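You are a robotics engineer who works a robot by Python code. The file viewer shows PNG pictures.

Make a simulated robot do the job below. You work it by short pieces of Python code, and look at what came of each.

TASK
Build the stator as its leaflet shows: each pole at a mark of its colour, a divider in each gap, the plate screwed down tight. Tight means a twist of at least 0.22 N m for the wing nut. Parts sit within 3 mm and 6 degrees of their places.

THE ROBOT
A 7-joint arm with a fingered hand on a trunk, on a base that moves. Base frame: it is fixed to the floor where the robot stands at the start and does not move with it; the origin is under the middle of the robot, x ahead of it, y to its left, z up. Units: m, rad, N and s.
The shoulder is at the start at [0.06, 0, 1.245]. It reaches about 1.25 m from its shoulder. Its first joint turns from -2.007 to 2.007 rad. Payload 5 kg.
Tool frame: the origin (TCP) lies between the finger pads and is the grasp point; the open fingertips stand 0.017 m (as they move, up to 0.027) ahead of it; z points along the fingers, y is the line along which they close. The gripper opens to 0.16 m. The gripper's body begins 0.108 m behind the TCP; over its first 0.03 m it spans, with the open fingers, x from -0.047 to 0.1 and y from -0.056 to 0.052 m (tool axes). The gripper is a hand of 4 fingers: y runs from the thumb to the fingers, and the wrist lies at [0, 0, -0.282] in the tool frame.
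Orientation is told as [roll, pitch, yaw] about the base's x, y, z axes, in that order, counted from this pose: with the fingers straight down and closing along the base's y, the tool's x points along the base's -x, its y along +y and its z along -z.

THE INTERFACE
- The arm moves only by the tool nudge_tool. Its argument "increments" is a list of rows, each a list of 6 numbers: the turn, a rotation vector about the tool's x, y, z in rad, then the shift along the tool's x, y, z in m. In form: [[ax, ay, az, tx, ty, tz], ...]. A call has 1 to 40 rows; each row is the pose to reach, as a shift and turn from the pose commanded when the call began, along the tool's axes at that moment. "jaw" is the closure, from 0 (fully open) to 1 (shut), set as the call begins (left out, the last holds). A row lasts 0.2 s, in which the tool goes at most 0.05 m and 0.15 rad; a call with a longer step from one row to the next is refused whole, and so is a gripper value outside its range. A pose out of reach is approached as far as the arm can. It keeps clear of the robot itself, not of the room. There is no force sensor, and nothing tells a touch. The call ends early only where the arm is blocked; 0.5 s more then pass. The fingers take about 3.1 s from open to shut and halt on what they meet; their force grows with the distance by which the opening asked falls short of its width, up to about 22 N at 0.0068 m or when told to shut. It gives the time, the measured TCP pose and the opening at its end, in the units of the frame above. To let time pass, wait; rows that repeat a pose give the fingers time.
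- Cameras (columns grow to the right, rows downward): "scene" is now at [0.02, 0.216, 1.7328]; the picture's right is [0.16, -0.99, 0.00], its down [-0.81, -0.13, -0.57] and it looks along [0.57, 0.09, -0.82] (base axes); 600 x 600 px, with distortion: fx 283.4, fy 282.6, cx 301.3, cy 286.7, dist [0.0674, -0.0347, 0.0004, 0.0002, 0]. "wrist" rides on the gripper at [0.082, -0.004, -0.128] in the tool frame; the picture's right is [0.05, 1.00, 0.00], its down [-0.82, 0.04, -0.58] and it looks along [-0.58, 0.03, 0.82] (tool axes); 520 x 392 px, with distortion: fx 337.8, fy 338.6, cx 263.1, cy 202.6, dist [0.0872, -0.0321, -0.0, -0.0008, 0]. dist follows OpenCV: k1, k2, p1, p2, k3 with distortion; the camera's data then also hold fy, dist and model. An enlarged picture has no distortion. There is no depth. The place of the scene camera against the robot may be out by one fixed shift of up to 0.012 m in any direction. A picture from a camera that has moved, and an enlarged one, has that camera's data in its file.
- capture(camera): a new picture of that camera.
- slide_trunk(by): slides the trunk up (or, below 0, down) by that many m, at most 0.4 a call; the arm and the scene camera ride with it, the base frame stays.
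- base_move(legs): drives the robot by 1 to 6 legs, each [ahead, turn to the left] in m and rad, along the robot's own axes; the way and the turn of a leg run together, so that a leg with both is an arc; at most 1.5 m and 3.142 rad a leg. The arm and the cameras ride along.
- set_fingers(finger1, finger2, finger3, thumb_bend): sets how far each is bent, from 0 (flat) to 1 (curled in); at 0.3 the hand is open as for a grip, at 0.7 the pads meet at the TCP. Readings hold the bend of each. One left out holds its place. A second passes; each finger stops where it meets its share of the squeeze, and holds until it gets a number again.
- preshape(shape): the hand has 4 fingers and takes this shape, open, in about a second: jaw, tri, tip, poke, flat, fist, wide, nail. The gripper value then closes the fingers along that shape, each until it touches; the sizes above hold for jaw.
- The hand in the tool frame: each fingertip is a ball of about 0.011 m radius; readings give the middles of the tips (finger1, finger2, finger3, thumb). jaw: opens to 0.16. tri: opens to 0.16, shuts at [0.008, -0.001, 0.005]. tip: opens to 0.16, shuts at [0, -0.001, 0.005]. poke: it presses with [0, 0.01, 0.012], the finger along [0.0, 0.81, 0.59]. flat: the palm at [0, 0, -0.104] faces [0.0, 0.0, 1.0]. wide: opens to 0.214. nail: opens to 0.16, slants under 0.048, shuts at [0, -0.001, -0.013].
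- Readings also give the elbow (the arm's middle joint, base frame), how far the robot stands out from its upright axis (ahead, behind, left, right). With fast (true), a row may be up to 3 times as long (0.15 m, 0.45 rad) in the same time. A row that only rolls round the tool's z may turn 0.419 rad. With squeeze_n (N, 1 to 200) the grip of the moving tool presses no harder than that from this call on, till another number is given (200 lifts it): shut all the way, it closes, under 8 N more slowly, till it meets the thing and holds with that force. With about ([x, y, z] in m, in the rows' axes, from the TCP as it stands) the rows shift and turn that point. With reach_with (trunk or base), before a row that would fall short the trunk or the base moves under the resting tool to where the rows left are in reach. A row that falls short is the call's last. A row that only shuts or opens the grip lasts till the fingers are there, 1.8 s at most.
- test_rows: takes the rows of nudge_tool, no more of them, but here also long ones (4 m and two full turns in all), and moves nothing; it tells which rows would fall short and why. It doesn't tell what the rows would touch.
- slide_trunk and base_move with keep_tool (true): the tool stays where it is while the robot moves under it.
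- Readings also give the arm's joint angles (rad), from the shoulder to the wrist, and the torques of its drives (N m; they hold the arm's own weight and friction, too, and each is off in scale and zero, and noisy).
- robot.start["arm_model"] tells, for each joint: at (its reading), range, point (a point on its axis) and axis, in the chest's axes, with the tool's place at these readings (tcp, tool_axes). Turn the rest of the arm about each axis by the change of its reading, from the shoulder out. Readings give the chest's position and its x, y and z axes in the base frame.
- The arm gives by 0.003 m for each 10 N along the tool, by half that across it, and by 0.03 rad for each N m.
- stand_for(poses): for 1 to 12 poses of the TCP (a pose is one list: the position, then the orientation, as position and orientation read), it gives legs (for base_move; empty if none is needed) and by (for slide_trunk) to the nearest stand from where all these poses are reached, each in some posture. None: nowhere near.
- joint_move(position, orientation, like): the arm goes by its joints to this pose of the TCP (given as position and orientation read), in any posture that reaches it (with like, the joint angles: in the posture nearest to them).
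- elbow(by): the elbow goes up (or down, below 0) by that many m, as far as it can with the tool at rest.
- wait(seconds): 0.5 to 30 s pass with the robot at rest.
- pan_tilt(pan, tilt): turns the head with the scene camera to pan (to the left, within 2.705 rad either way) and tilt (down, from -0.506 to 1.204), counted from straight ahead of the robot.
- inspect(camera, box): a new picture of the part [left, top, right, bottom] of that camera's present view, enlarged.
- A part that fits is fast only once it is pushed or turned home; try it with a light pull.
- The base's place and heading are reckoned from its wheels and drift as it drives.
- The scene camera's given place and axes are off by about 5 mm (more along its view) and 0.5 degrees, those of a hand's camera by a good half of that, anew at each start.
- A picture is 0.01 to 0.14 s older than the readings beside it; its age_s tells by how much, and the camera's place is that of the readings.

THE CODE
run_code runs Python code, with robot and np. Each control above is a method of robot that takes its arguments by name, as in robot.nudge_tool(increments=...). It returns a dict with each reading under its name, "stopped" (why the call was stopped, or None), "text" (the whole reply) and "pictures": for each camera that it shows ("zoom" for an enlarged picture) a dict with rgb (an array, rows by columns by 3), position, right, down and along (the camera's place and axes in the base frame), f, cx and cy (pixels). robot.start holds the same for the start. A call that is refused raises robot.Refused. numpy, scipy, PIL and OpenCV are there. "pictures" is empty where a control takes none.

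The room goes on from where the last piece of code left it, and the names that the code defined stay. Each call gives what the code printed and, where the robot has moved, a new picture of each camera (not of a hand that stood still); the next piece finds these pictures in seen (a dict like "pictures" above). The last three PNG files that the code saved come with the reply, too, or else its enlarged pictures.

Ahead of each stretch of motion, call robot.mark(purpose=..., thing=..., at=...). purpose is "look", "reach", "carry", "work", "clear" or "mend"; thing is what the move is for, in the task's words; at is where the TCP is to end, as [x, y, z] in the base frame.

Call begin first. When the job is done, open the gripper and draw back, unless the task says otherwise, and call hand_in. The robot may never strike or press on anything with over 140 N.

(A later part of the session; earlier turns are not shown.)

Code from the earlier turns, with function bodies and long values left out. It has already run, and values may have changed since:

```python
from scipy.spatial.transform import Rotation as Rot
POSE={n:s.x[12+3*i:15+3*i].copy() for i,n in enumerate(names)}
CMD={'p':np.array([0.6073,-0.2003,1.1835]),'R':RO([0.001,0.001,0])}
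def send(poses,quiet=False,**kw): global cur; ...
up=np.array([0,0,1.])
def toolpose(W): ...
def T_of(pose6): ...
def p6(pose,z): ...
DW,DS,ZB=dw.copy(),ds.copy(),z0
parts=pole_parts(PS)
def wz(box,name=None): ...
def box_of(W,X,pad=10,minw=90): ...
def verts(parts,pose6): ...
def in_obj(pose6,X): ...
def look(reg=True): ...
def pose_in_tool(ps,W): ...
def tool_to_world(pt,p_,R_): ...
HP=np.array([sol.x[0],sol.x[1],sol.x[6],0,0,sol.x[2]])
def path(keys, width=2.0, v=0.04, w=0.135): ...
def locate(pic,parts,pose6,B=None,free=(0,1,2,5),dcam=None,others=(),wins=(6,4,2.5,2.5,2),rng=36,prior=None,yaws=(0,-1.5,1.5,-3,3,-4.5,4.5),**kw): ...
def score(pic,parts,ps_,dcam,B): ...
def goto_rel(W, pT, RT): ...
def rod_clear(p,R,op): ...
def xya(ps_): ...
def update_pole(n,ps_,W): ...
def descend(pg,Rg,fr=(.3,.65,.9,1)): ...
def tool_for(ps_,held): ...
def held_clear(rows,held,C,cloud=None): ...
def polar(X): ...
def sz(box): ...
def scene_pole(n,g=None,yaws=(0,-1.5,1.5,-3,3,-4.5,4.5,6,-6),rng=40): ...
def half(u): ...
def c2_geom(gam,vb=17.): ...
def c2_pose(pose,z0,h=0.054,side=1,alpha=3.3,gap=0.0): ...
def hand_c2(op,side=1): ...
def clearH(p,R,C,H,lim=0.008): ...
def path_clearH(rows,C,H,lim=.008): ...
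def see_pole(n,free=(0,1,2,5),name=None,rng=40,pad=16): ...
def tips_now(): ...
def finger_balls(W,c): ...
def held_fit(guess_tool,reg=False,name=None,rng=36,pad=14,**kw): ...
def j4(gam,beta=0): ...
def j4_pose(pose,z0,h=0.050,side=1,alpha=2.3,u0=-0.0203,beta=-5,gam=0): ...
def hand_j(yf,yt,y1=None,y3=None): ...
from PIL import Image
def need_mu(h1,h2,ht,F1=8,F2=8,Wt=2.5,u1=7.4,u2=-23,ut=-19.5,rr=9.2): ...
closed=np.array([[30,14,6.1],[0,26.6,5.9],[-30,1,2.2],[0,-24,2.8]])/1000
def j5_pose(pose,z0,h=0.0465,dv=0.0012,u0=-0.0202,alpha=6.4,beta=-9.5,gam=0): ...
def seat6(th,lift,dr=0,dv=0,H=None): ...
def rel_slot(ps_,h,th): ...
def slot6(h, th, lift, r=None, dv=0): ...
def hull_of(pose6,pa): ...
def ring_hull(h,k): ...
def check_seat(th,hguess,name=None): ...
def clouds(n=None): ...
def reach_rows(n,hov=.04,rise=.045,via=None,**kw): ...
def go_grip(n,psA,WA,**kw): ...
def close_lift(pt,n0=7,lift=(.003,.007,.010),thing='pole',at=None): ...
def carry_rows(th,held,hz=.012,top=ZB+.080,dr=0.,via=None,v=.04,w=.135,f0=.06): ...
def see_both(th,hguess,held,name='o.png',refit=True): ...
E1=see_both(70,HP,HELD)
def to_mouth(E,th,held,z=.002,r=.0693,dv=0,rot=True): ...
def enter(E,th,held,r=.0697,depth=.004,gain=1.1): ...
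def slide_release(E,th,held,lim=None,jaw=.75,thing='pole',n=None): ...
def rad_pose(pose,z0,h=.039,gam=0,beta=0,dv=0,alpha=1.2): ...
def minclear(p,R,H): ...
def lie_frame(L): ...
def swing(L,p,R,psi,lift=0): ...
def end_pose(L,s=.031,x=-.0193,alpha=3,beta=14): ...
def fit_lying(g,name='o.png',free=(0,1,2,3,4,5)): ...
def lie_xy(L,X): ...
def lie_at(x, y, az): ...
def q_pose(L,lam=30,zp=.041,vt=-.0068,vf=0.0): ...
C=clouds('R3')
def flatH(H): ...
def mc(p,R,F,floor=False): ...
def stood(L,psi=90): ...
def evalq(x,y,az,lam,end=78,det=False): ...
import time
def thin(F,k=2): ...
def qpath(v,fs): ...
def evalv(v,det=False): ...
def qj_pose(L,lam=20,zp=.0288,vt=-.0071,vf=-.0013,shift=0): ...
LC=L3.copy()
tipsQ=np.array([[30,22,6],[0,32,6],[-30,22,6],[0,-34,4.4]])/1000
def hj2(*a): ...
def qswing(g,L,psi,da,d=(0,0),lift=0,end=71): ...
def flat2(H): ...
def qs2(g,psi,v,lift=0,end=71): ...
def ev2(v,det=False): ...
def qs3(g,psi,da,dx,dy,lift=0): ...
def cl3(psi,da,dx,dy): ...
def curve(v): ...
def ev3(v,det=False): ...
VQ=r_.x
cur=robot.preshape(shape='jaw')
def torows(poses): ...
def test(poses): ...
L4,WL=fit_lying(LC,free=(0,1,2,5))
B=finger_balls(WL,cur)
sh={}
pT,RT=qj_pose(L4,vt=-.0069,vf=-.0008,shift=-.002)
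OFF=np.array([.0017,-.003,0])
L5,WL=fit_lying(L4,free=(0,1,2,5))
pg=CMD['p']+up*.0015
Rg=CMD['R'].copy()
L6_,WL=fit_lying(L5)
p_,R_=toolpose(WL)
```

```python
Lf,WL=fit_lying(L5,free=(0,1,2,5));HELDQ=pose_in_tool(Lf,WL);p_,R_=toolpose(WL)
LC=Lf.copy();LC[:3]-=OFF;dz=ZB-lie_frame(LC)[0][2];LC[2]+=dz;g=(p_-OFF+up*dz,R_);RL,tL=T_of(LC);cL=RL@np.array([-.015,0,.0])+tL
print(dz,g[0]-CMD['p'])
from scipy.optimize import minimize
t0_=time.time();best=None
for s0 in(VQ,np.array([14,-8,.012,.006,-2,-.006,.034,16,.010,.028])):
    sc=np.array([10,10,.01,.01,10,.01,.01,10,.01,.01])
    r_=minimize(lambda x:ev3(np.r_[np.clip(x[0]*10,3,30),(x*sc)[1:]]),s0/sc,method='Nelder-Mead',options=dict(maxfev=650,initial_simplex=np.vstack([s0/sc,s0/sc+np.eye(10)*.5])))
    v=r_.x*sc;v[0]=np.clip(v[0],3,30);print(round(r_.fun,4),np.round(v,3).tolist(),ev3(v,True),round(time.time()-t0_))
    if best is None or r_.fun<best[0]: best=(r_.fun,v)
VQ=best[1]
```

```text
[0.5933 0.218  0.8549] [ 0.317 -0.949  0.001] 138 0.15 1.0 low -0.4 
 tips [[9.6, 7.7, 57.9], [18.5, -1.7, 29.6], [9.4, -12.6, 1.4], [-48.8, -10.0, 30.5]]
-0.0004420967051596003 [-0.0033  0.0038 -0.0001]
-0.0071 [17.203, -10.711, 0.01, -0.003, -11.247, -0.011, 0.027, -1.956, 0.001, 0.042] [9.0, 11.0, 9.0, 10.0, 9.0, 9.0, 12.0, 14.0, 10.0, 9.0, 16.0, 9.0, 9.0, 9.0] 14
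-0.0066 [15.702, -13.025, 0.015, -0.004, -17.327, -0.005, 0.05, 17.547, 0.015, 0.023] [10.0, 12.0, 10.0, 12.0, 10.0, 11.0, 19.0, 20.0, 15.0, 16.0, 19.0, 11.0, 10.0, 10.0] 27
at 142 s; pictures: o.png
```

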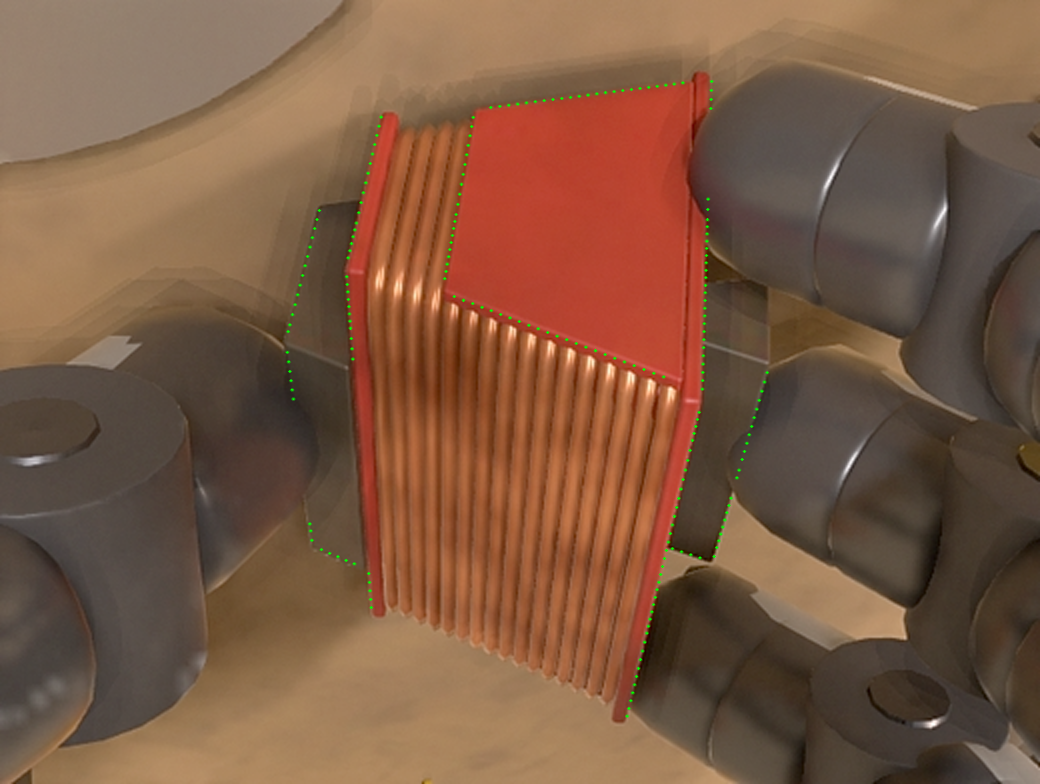

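```python
DC=CMD['p']-g[0];DR=g[1].T@CMD['R']
def qrow(t,lift=.0012):
    p,R=qs3(g,*curve(VQ)(t),lift=lift);return p+DC,R@DR
z1=wz([170,70,390,236])
send([qrow(t,l) for t,l in((.12,.001),(.3,.0015),(.55,.0015),(.8,.0015),(1,.0015))]);print(cur['fingertips'])
z2=wz([170,70,390,236]);Image.fromarray(np.hstack([z1['rgb'],z2['rgb']])).resize((1664,627),Image.LANCZOS).save('o.png')
```

```text
t 143.7 stop None pos [0.5986, 0.189, 0.8696] ori [13.69 -2.12 34.66] open 0.0382 
 meas-cmd mm [-1.5  0.3  0.5] rot deg [-0.09  0.23  0.03] 
 tips [-0.0003, 0.0313, 0.006] [-0.0001, -0.033, 0.0039] q [0.335, 0.96, 0.696, 2.002, -0.719, 0.504, -1.379] tau [0.33, -35.87, 9.69, -4.85, 0.08, -0.17, 0.13] elbow [0.4735, -0.1107, 1.5013] chest z 1.2461
[[0.0301, 0.0238, 0.0067], [-0.0003, 0.0313, 0.006], [-0.0306, 0.0219, 0.0059], [-0.0001, -0.033, 0.0039]]
at 144 s; pictures: scene, wrist, o.png
```

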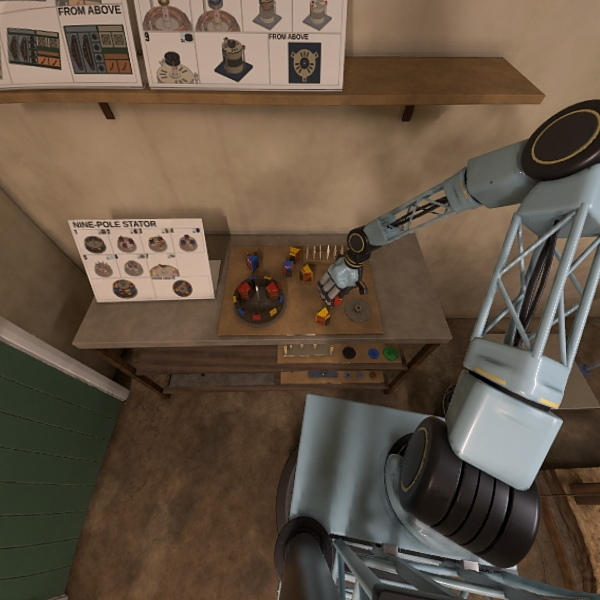

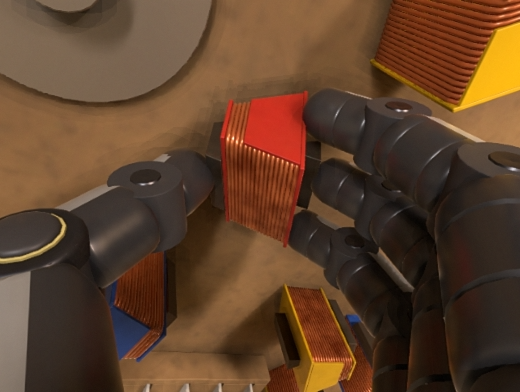

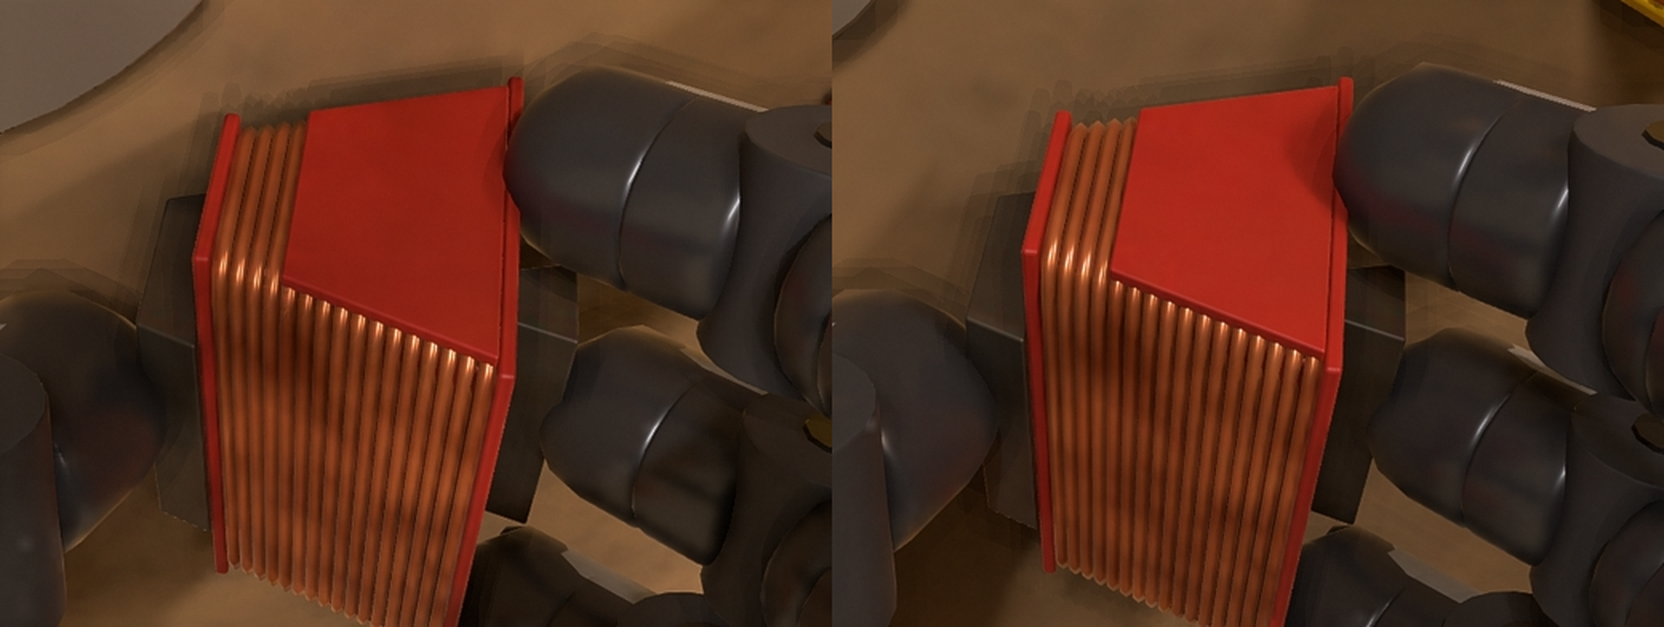

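```python
rows=[qrow(t,l) for t,l in zip([1.12,1.3,1.48,1.66,1.84,2.02,2.22,2.44,2.66,2.86,3.0,3.04],[.0015]*8+[.001,.0005,0,0])]
print(test(rows));send(rows);print(cur['fingertips'])
z2=wz([170,70,390,236]);Image.fromarray(np.hstack([z1['rgb'],z2['rgb']])).resize((1664,627),Image.LANCZOS).save('o2.png')
W,B=look();L7,WL=fit_lying(tool_to_world(HELDQ,*toolpose(W)))
zs=sz([295,255,365,325]);Image.fromarray(zs['rgb']).resize((900,900),Image.LANCZOS).save('s.png')
```

```text
every row is in reach
t 146.6 stop None pos [0.6187, 0.2609, 0.8723] ori [ 7.68 52.37 41.42] open 0.0378 
 meas-cmd mm [-0.9  1.   0.9] rot deg [0.02 0.26 0.19] 
 tips [-0.0003, 0.0313, 0.006] [-0.0001, -0.033, 0.0039] q [-0.18, 1.361, 0.578, 1.101, -0.513, 1.772, -1.431] tau [0.49, -47.54, 7.44, -8.23, -0.02, 1.08, 0.26] elbow [0.5412, 0.112, 1.3127] chest z 1.245
[[0.0301, 0.0238, 0.0067], [-0.0003, 0.0313, 0.006], [-0.0297, 0.0234, 0.0069], [-0.0001, -0.033, 0.0039]]
[0.6104 0.2748 0.8398] [ 0.103 -0.283  0.954] 139 0.13 0.98 low -0.0 
 tips [[8.9, 7.2, 57.8], [17.2, -3.4, 30.0], [10.0, -13.5, 1.5], [-46.8, -9.8, 30.7]]
at 147 s; pictures: scene, wrist, o2.png, o.png, s.png
```

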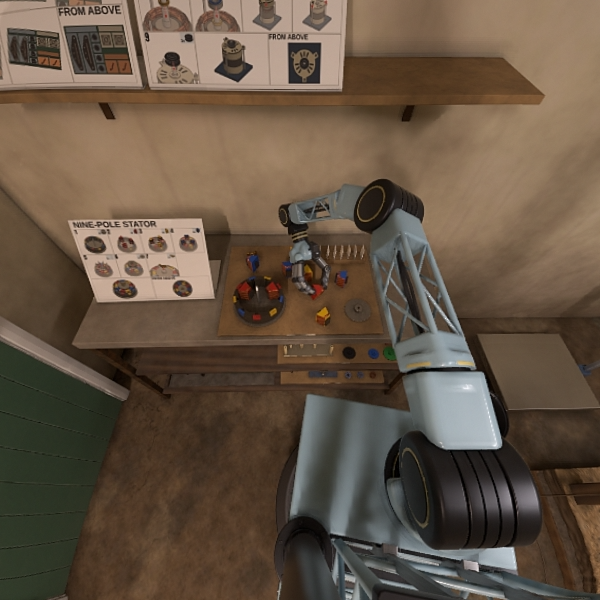

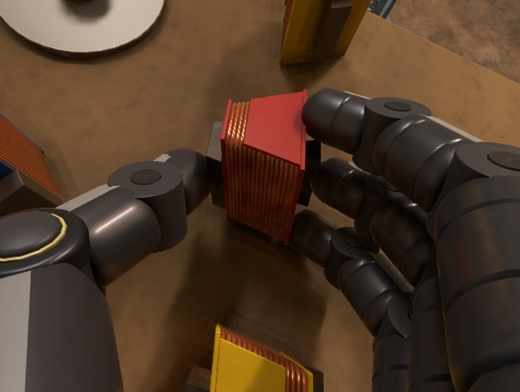

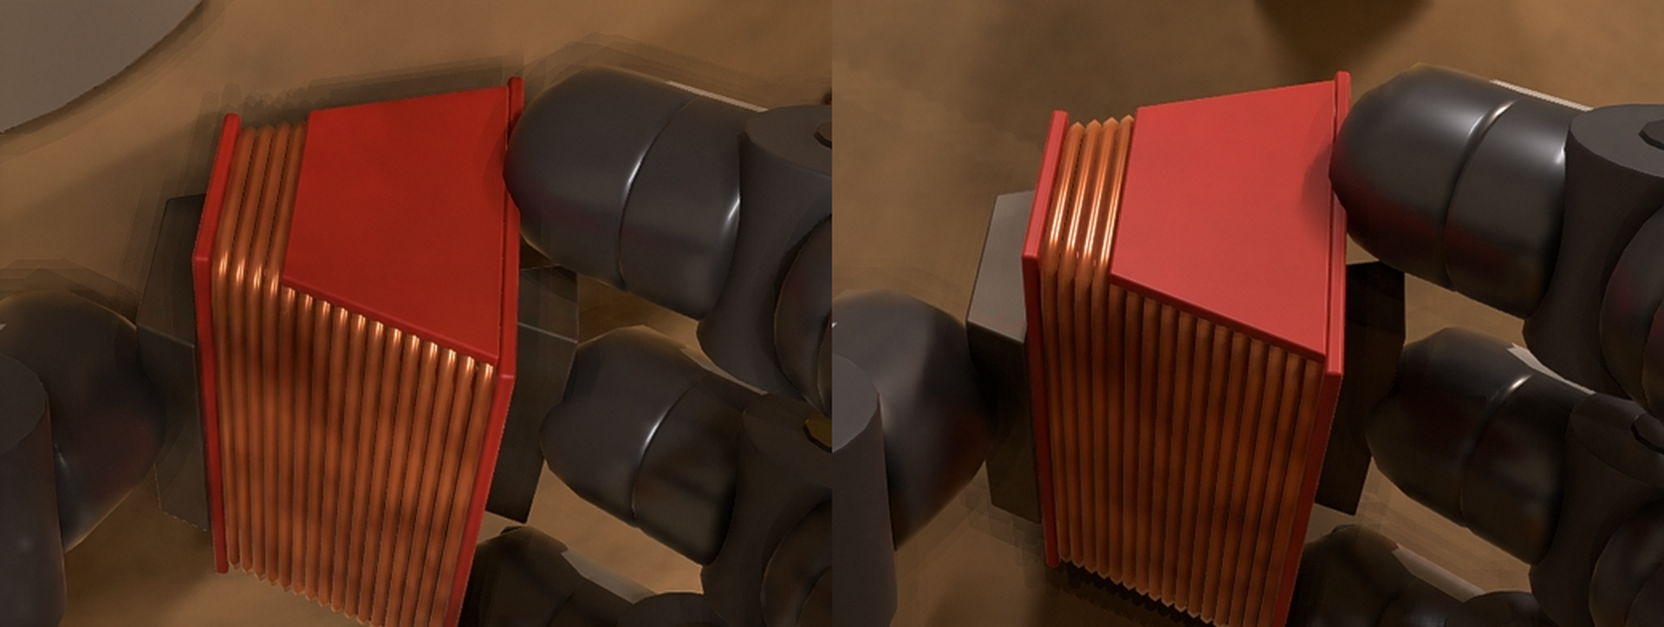

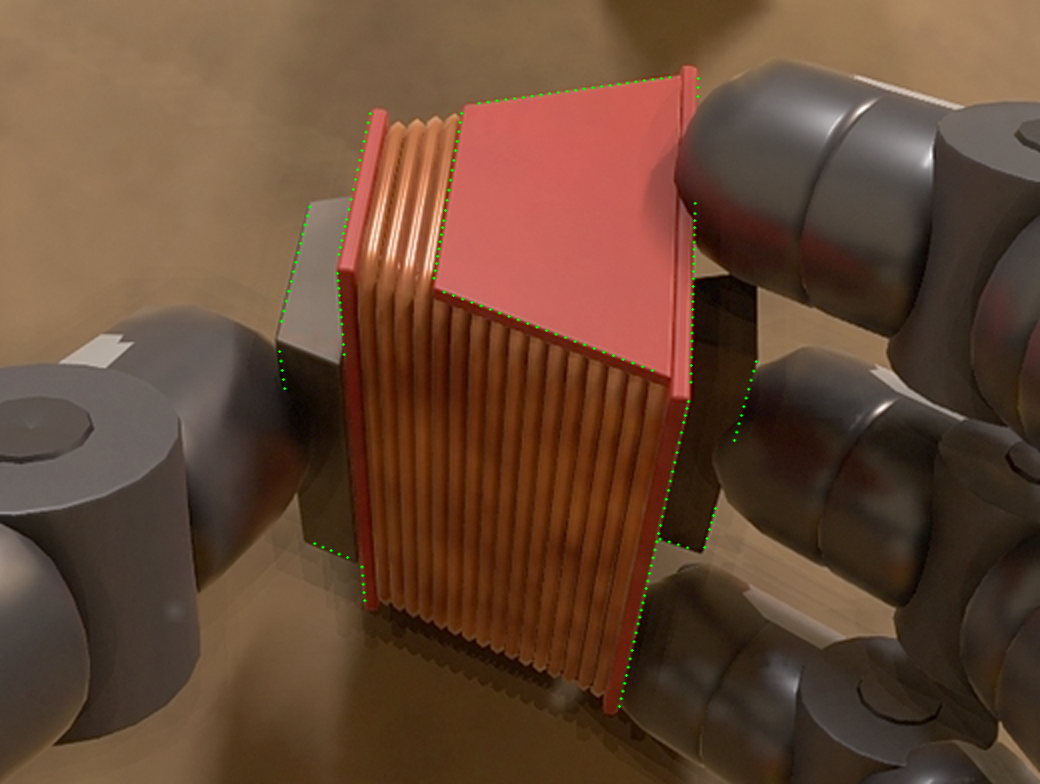

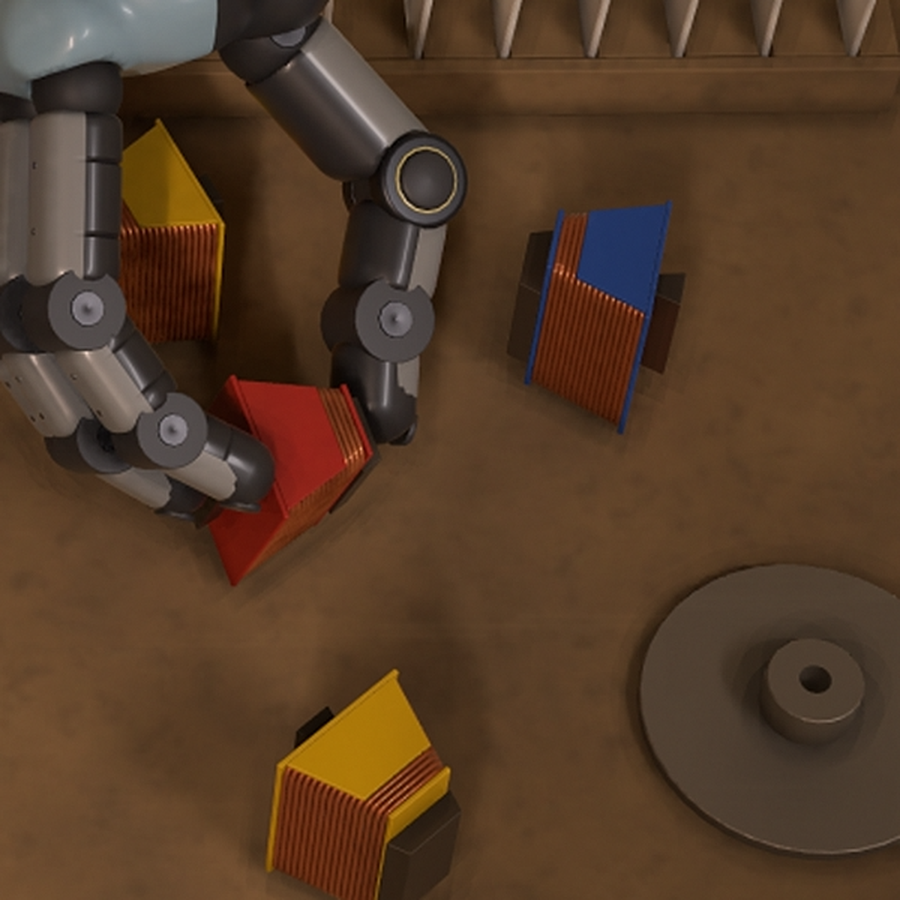

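```python
send([(CMD['p'].copy(),CMD['R'].copy())],jaw=.61,squeeze_n=200);print(cur['fingertips'])
R7,t7=T_of(L7);zc=R7[:,2];ax=np.cross(zc,up);an=np.arcsin(np.linalg.norm(ax));G=Rot.from_rotvec(ax/np.linalg.norm(ax)*an).as_matrix();o=t7+R7@np.array([0,.0223,0])
S7=np.r_[o+G@(t7-o),Rot.from_matrix(G@R7).as_rotvec()];POSE['R3']=xya(S7)+np.r_[(CMD['p']-toolpose(WL)[0])[:2],0]
psA,WA,BA,picA=see_pole('R3',name='o.png');a=scene_pole('R3')
```

```text
t 148.1 stop None pos [0.62, 0.2592, 0.8705] ori [ 7.39 52.14 41.08] open 0.0635 
 meas-cmd mm [ 0.4 -0.7 -0.9] rot deg [ 0.04 -0.02  0.07] 
 tips [-0.0001, 0.0426, 0.0064] [-0.0002, -0.0449, 0.0044] q [-0.178, 1.36, 0.576, 1.107, -0.517, 1.765, -1.429] tau [-0.63, -48.36, 8.3, -8.2, 0.33, 1.7, -0.09] elbow [0.5469, 0.1103, 1.3128] chest z 1.245
[[0.0286, 0.0422, 0.0065], [-0.0001, 0.0426, 0.0064], [-0.0303, 0.0409, 0.0066], [-0.0002, -0.0449, 0.0044]]
R3 [0.6065 0.2733 0.8347] [  0.    0.  131.7] 149 0.21 0.69 
 tips [[24.0, 18.2, 59.6], [24.3, -0.4, 36.0], [22.4, -18.4, 12.0], [-62.7, 7.8, 30.2]]
R3 [0.6053 0.2735] [  0.    0.  131.3] 152 0.12 0.6 moved [-4.7 -0.9]
at 148 s; pictures: scene, wrist, o.png
```

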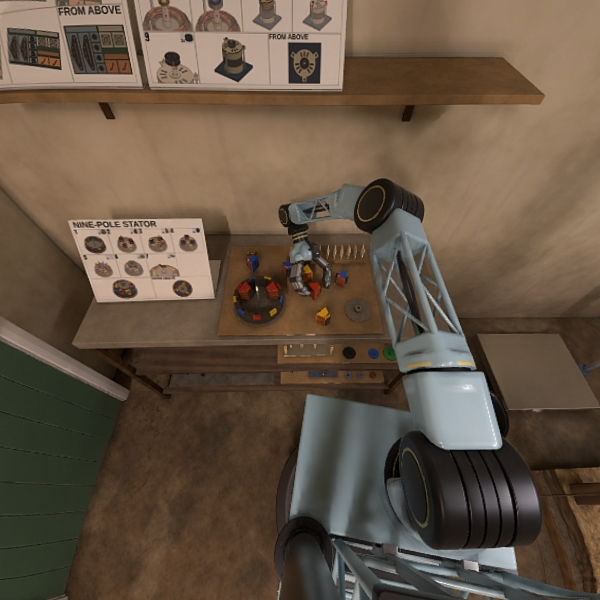

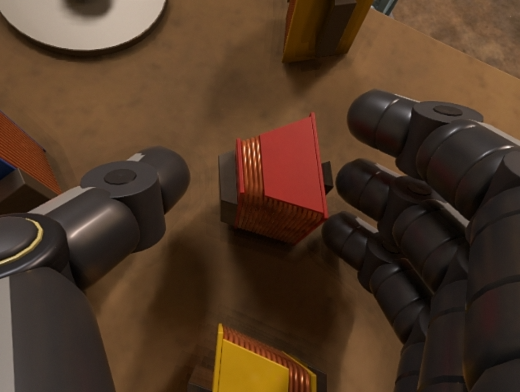

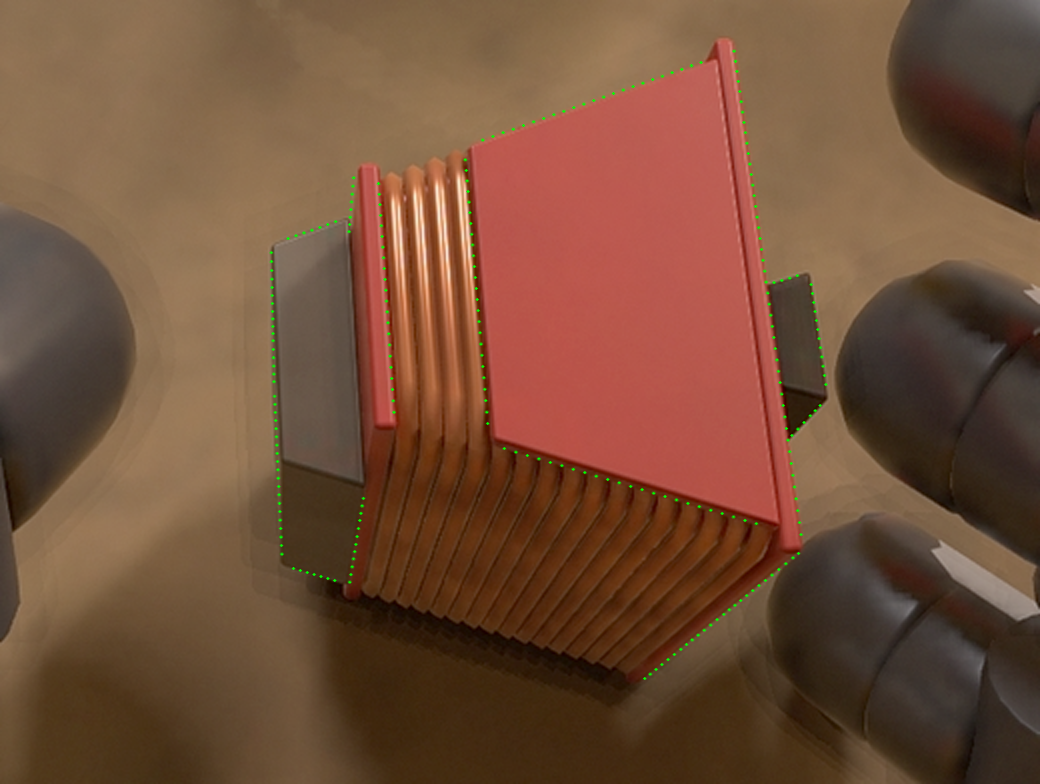

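```python
POSE['R3']=xya(a)
J5=dict(h=.0457)
pg,Rg=j5_pose(POSE['R3'],ZB,**J5);p0_=CMD['p'].copy();R0_=CMD['R'].copy();ph=pg+up*.038
Rm=Rot.from_rotvec(np.cross(R0_[:,2],-up)/np.linalg.norm(np.cross(R0_[:,2],-up))*np.radians(22)).as_matrix()@R0_
rows=path([(p0_+up*.052+np.r_[-.002,-.002,0],Rm,.02),(ph+up*.006,Rg,.03),(ph,Rg,.01)],width=1.6)
C=clouds();print(len(rows),path_clearH(rows,C,hj2(42.5,-45),.012),test(rows))
```

```text
18 {'thumb/R3': (12.0, 0), 'f2/R3': (3.8, 0), 'f3/R3': (9.2, 0)} every row is in reach
at 148 s; pictures: scene, wrist
```

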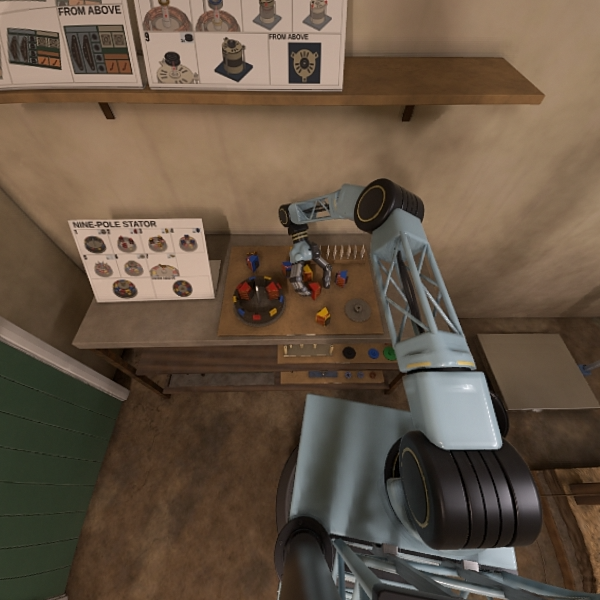

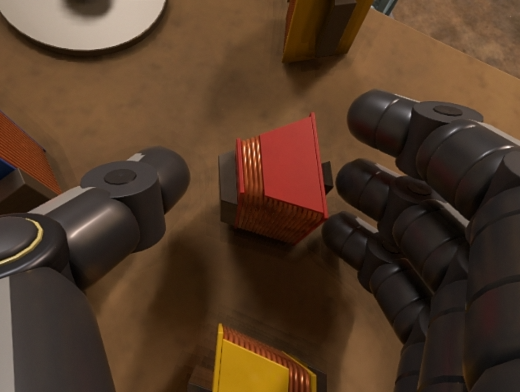

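```python
robot.mark(purpose='reach',thing='red pole',at=[float(v) for v in pg])
send(rows)
psA,WA,BA,picA=see_pole('R3',name='o.png')
def go_grip(n,psA,WA,jaw=None,**kw):
    update_pole(n,psA,WA);pT,RT=j5_pose(xya(psA),psA[2],**kw);pg,Rg=goto_rel(WA,pT,RT)
    send(descend(pg,Rg),**({} if jaw is None else dict(jaw=jaw)));ps_,W,B,pic=see_pole(n,name='o.png');pt=pose_in_tool(ps_,W);c=in_obj(pt,closed)*1000
    print('closed',np.round(c,1).tolist());ok=7.3<c[0,0]<11.5 and 39.5<c[0,2]<43.8 and abs(c[1,1]+c[3,1]+3)<5
    return pt,ok
ptA,ok=go_grip('R3',psA,WA,jaw=.70,**J5)
if ok: ptC,psC,WC,BC,picC=close_lift(ptA,n0=6,thing='red pole',at=tool_for(seat6(-170,.017),E1['pt'])[0])
```

```text
t 152.2 stop None pos [0.616, 0.2577, 0.923] ori [  6.53  -9.34 -50.02] open 0.0626 
 meas-cmd mm [-1.5 -0.8  0.9] rot deg [ 0.1   0.03 -0.24] 
 tips [-0.0001, 0.0426, 0.0064] [0.0007, -0.0435, 0.0031] q [-0.506, 0.682, -0.01, 2.051, -0.464, 0.293, 0.229] tau [0.03, -34.37, 0.47, -8.98, -0.28, 0.05, 0.17] elbow [0.3671, 0.1686, 1.6035] chest z 1.2444
R3 [0.6041 0.2746 0.8331] [  0.     0.   131.53] 151 0.11 0.69 
 tips [[6.8, -42.8, 82.2], [-22.8, -42.4, 87.3], [-52.3, -41.2, 92.4], [-21.7, 43.5, 80.8]]
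t 153.5 stop None pos [0.6161, 0.2585, 0.8847] ori [  6.59  -9.45 -49.45] open 0.0463 
 meas-cmd mm [ 0.1 -1.5  0.5] rot deg [ 0.14 -0.08 -0.01] 
 tips [0.0001, 0.0326, 0.0058] [-0.0004, -0.0341, 0.004] q [-0.536, 0.754, -0.047, 2.039, -0.478, 0.229, 0.246] tau [0.01, -36.8, -0.5, -7.56, -0.2, -0.24, 0.1] elbow [0.3818, 0.1893, 1.5787] chest z 1.2444
R3 [0.6033 0.2749 0.834 ] [  0.     0.   131.42] 192 0.08 0.71 
 tips [[7.6, -34.2, 43.2], [-22.1, -33.4, 47.5], [-51.7, -34.2, 52.1], [-22.0, 33.1, 41.8]]
closed [[7.4, -15.4, 40.2], [-22.1, -27.4, 46.7], [-51.2, -1.1, 52.4], [-21.8, 23.2, 44.1]]
156.6 [[0.0302, 0.014, 0.007], [-0.0014, 0.0261, 0.0059], [-0.0304, 0.0031, 0.0025], [0.0001, -0.025, 0.0041]]
157.6 [[0.0302, 0.014, 0.007], [-0.0014, 0.0261, 0.0059], [-0.0304, 0.0008, 0.0017], [0.0, -0.0254, 0.0033]]
pole [0.601  0.276  0.8428] [  1.47  -0.1  135.27] 144 0.12 0.71 tips [[6.1, -16.0, 39.6], [-24.0, -25.3, 47.3], [-51.2, 2.8, 52.8], [-20.3, 25.9, 42.7]]
at 158 s; pictures: scene, wrist, o.png, o2.png
```

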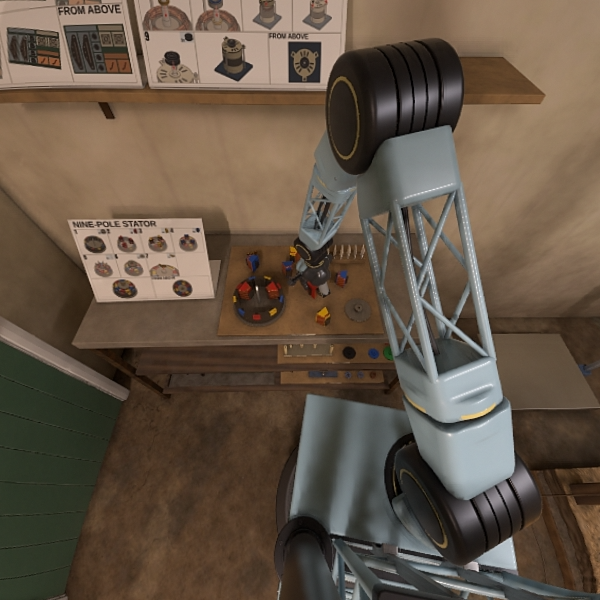

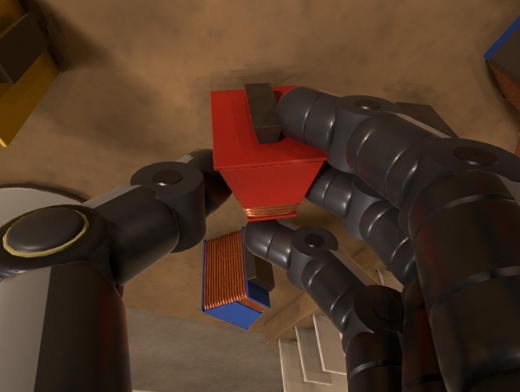

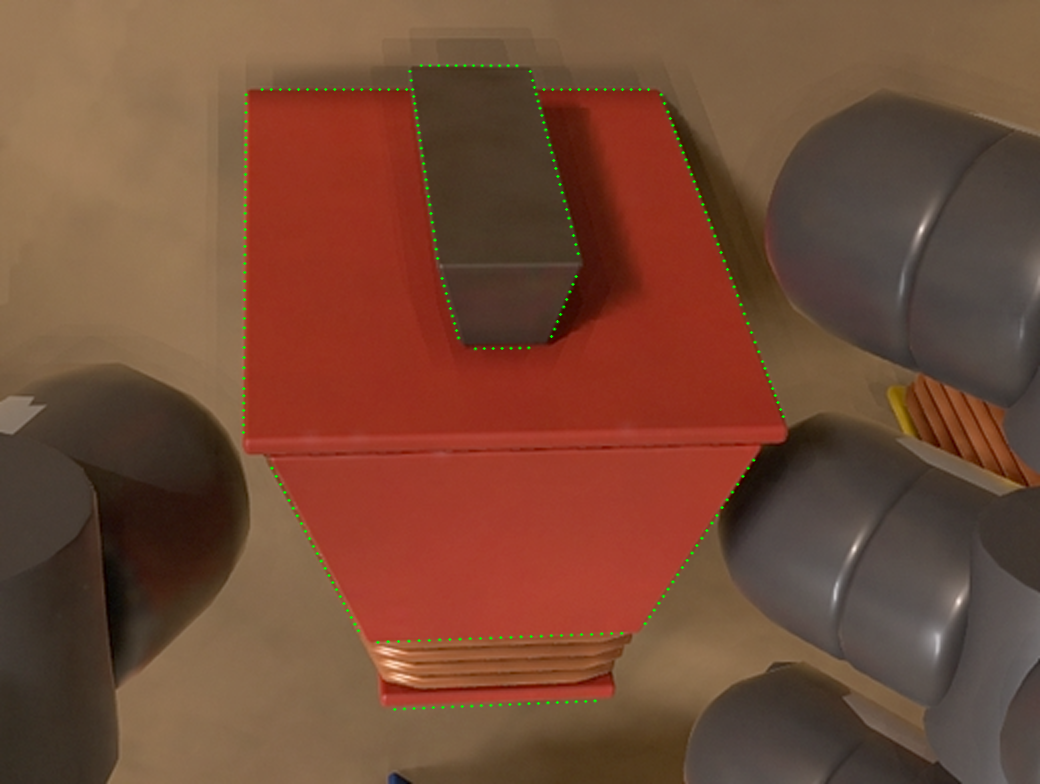

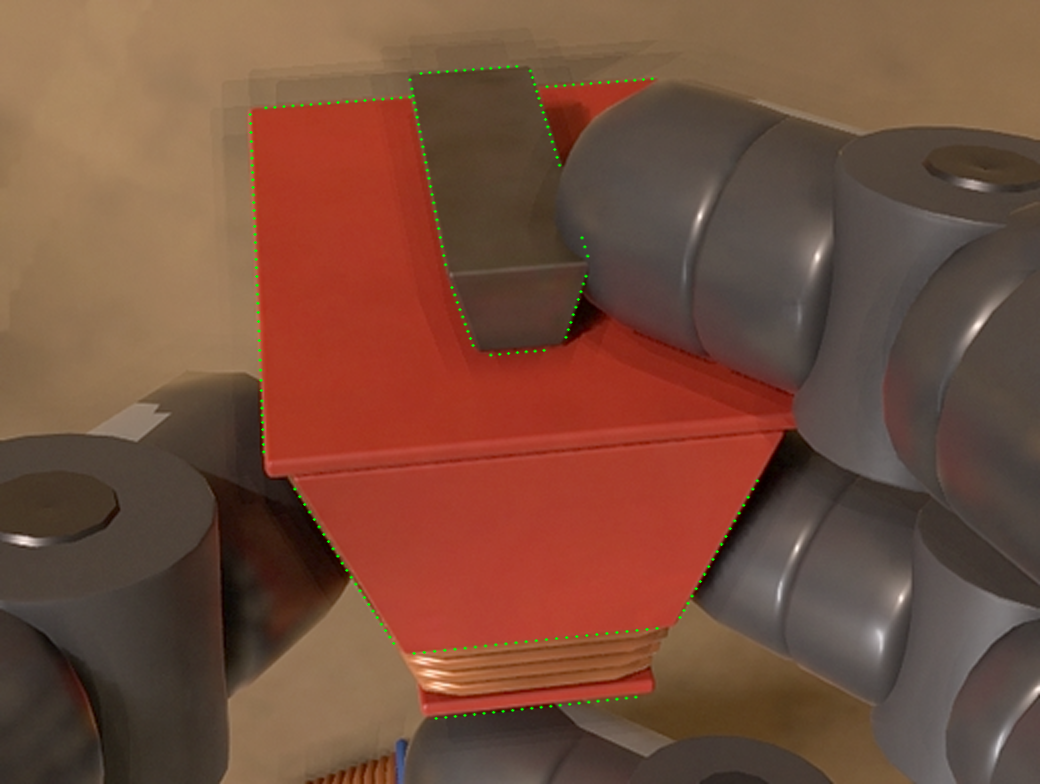

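```python
HELD=ptC
def do_carry(n,th,held,minrod=3.5,**kw):
    rows=carry_rows(th,held,**kw);C=clouds(n);t=np.array(cur['fingertips'])*1000
    a=held_clear(rows,held,C);b=path_clearH(rows,C,hand_j(t[1,1],t[3,1],t[0,1],t[2,1]),.014);r=test(rows);print(len(rows),a,b,r)
    ok=all(v[0]>=8 or v[1]>=len(rows)-2 or v[1]<=1 for v in a.values()) and all(v[0]>=(minrod if 'rod' in k else 5) for k,v in b.items()) and r.startswith('every')
    if ok:
        send(rows);print(cur['fingertips']);return see_both(th,HP,held)
E1=do_carry('R3',-170,HELD,top=ZB+.084,f0=.03,v=.035)
```

```text
14 {} {'f3/rod': (2.3, 13)} every row is in reach
at 158 s; pictures: scene, wrist
```

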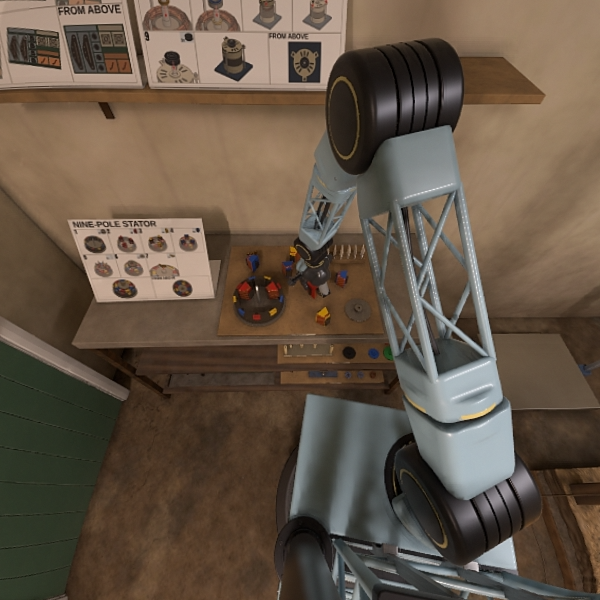

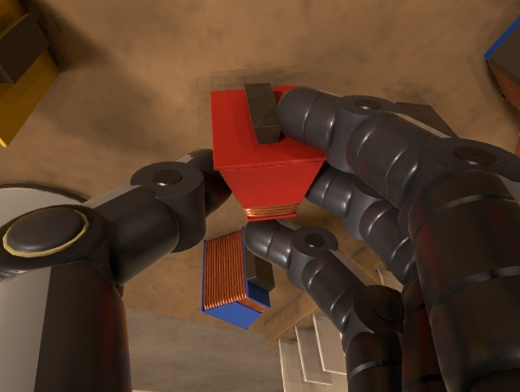

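```python
E1=do_carry('R3',-170,HELD,top=ZB+.086,f0=.03,v=.035,dr=.003,hz=.014)
```

```text
14 {} {'f3/rod': (5.7, 13)} every row is in reach
t 160.9 stop None pos [0.4926, 0.4454, 0.9568] ori [ 8.08 -9.4   5.16] open 0.0188 
 meas-cmd mm [-0.1 -1.4  1.9] rot deg [ 0.04  0.03 -0.11] 
 tips [-0.0014, 0.0261, 0.0059] [0.0005, -0.0238, 0.0035] q [-0.532, 0.641, 0.323, 2.08, -0.696, 0.288, -0.244] tau [-0.12, -37.09, 4.18, -9.67, -0.23, -0.58, 0.0] elbow [0.3378, 0.1819, 1.622] chest z 1.2447
[[0.0302, 0.014, 0.007], [-0.0014, 0.0261, 0.0059], [-0.0303, -0.0007, 0.0022], [0.0005, -0.0238, 0.0035]]
pole n/med/inl 144 0.09 1.0 tips [[5.9, -15.7, 39.9], [-24.2, -24.7, 47.9], [-51.2, 5.0, 52.5], [-20.4, 24.8, 42.5]]
housing [0.5409 0.4548 0.891 ] 29.93 286 0.11 
 fit : tongue tip (r,v,z) [77.06 -1.42 26.26] face bottom [68.85 -1.34 14.6 ] rot [ 0.79 -0.44  0.53] 
 held: tongue tip (r,v,z) [76.77 -1.63 26.3 ] face bottom [68.48 -1.7  14.69] rot [-0.17 -0.06  0.23]
at 161 s; pictures: scene, wrist, o.png
```

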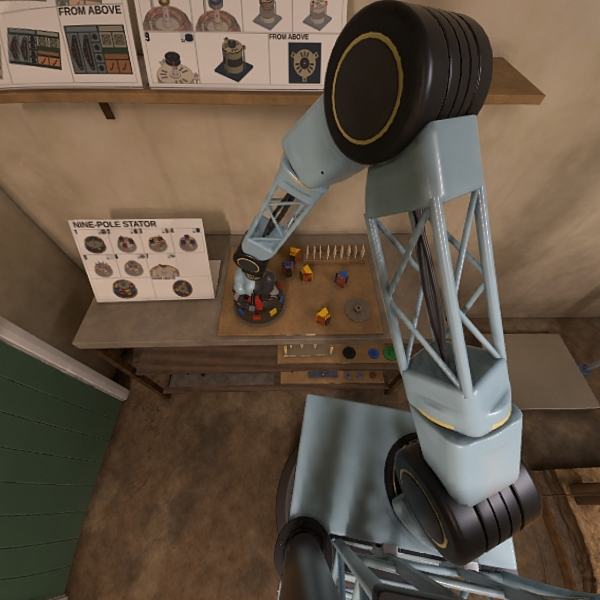

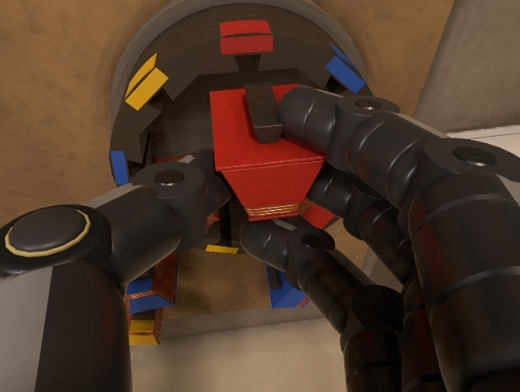

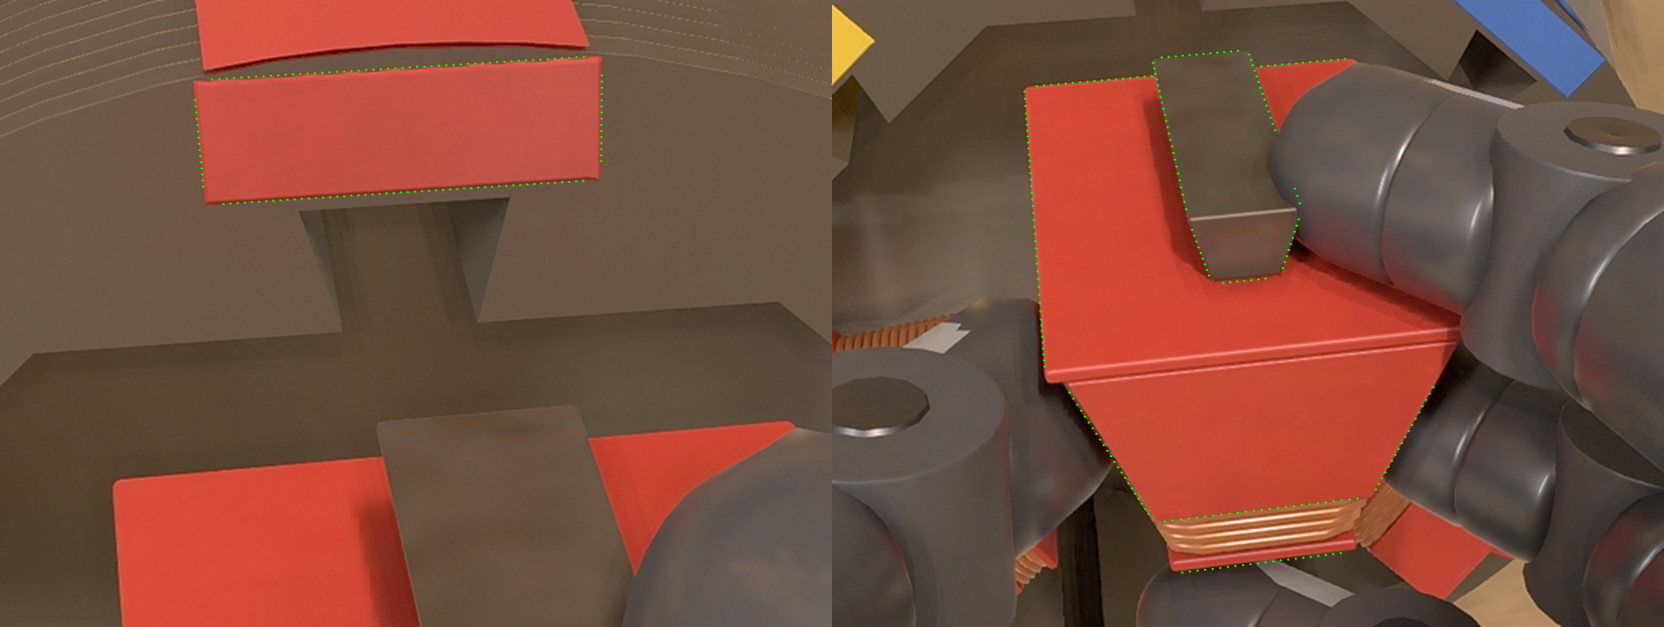

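```python
HELD=E1['pt']
send(descend(*to_mouth(E1,-170,HELD,r=.0695)))
E2=see_both(-170,E1['h'],HELD)
```

```text
move mm [ -0.6  -2.4 -24.1]
t 162.1 stop None pos [0.4922, 0.4435, 0.9314] ori [ 8.82 -9.91  4.58] open 0.0187 
 meas-cmd mm [ 0.2 -0.9  0.5] rot deg [-0.05 -0.13 -0.02] 
 tips [-0.0014, 0.0261, 0.0059] [-0.0001, -0.0247, 0.0036] q [-0.595, 0.67, 0.246, 2.091, -0.728, 0.215, -0.194] tau [-0.71, -36.54, 3.98, -8.63, -0.23, -0.5, 0.22] elbow [0.3392, 0.1982, 1.6123] chest z 1.2447
pole n/med/inl 128 0.14 1.0 tips [[5.2, -15.4, 39.5], [-25.0, -24.8, 47.5], [-51.7, 5.1, 52.5], [-20.8, 25.6, 42.4]]
housing [0.5396 0.4552 0.8903] 29.93 269 0.14 
 fit : tongue tip (r,v,z) [78.54 -0.88  1.69] face bottom [70.28 -1.05 -9.93] rot [-0.42 -0.15  0.63] 
 held: tongue tip (r,v,z) [77.8  -0.84  1.39] face bottom [ 69.49  -0.82 -10.19] rot [0.2  0.09 0.13]
at 162 s; pictures: scene, wrist, o.png
```

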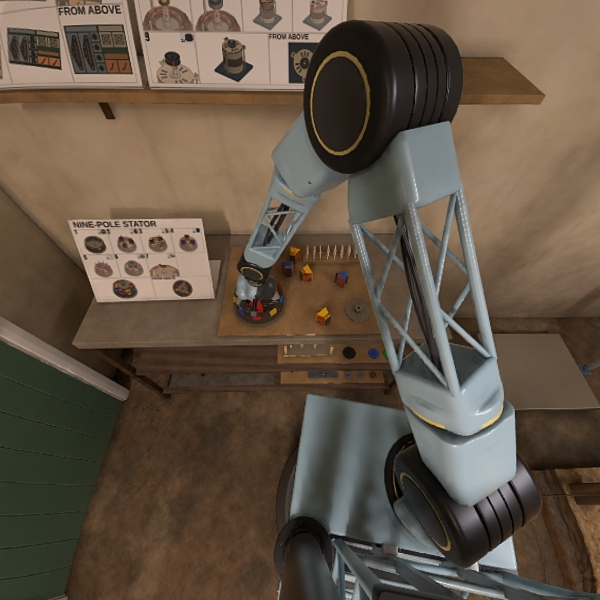

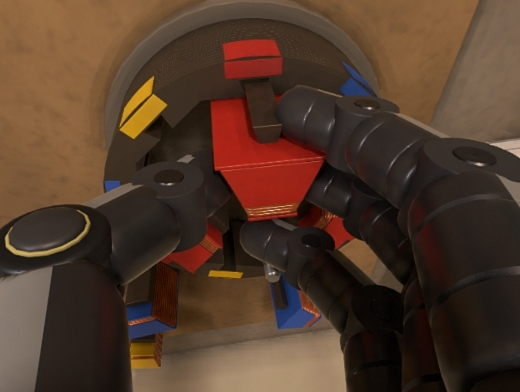

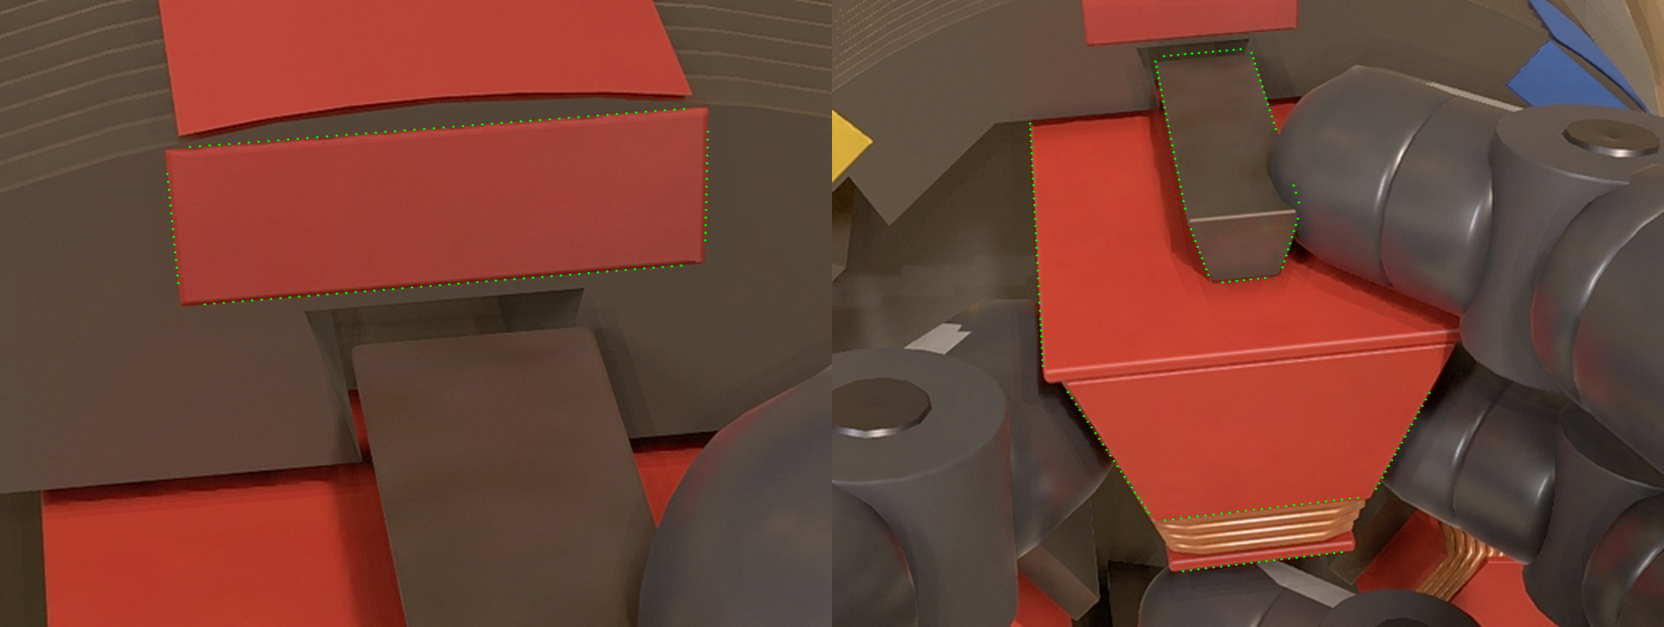

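```python
enter(E2,-170,HELD,r=.0697,gain=1.0);print(cur['fingertips'])
E3=see_both(-170,E2['h'],HELD)
```

```text
move mm [-0.  -0.9 -5.4]
t 163.0 stop None pos [0.4913, 0.4448, 0.9263] ori [ 8.82 -9.85  4.64] open 0.0187 
 meas-cmd mm [-0.7  1.3  0.8] rot deg [-0.05 -0.07  0.03] 
 tips [-0.0014, 0.0261, 0.0059] [-0.0001, -0.0247, 0.0036] q [-0.606, 0.679, 0.232, 2.093, -0.733, 0.204, -0.187] tau [-0.35, -37.49, 3.57, -9.29, -0.3, -0.56, 0.12] elbow [0.3379, 0.2044, 1.6082] chest z 1.2447
[[0.0302, 0.0134, 0.0069], [-0.0014, 0.0261, 0.0059], [-0.0303, -0.0007, 0.0022], [-0.0001, -0.0247, 0.0036]]
pole n/med/inl 124 0.18 1.0 tips [[5.1, -15.4, 39.5], [-25.1, -24.7, 47.5], [-51.7, 5.3, 52.5], [-20.7, 25.7, 42.4]]
housing [0.5414 0.4545 0.8911] 29.95 244 0.13 
 fit : tongue tip (r,v,z) [79.41  0.01 -3.72] face bottom [ 71.14  -0.18 -15.34] rot [-0.33 -0.15  0.8 ] 
 held: tongue tip (r,v,z) [78.65  0.01 -4.02] face bottom [ 70.33   0.06 -15.61] rot [0.3  0.09 0.07]
at 163 s; pictures: scene, wrist, o.png
```

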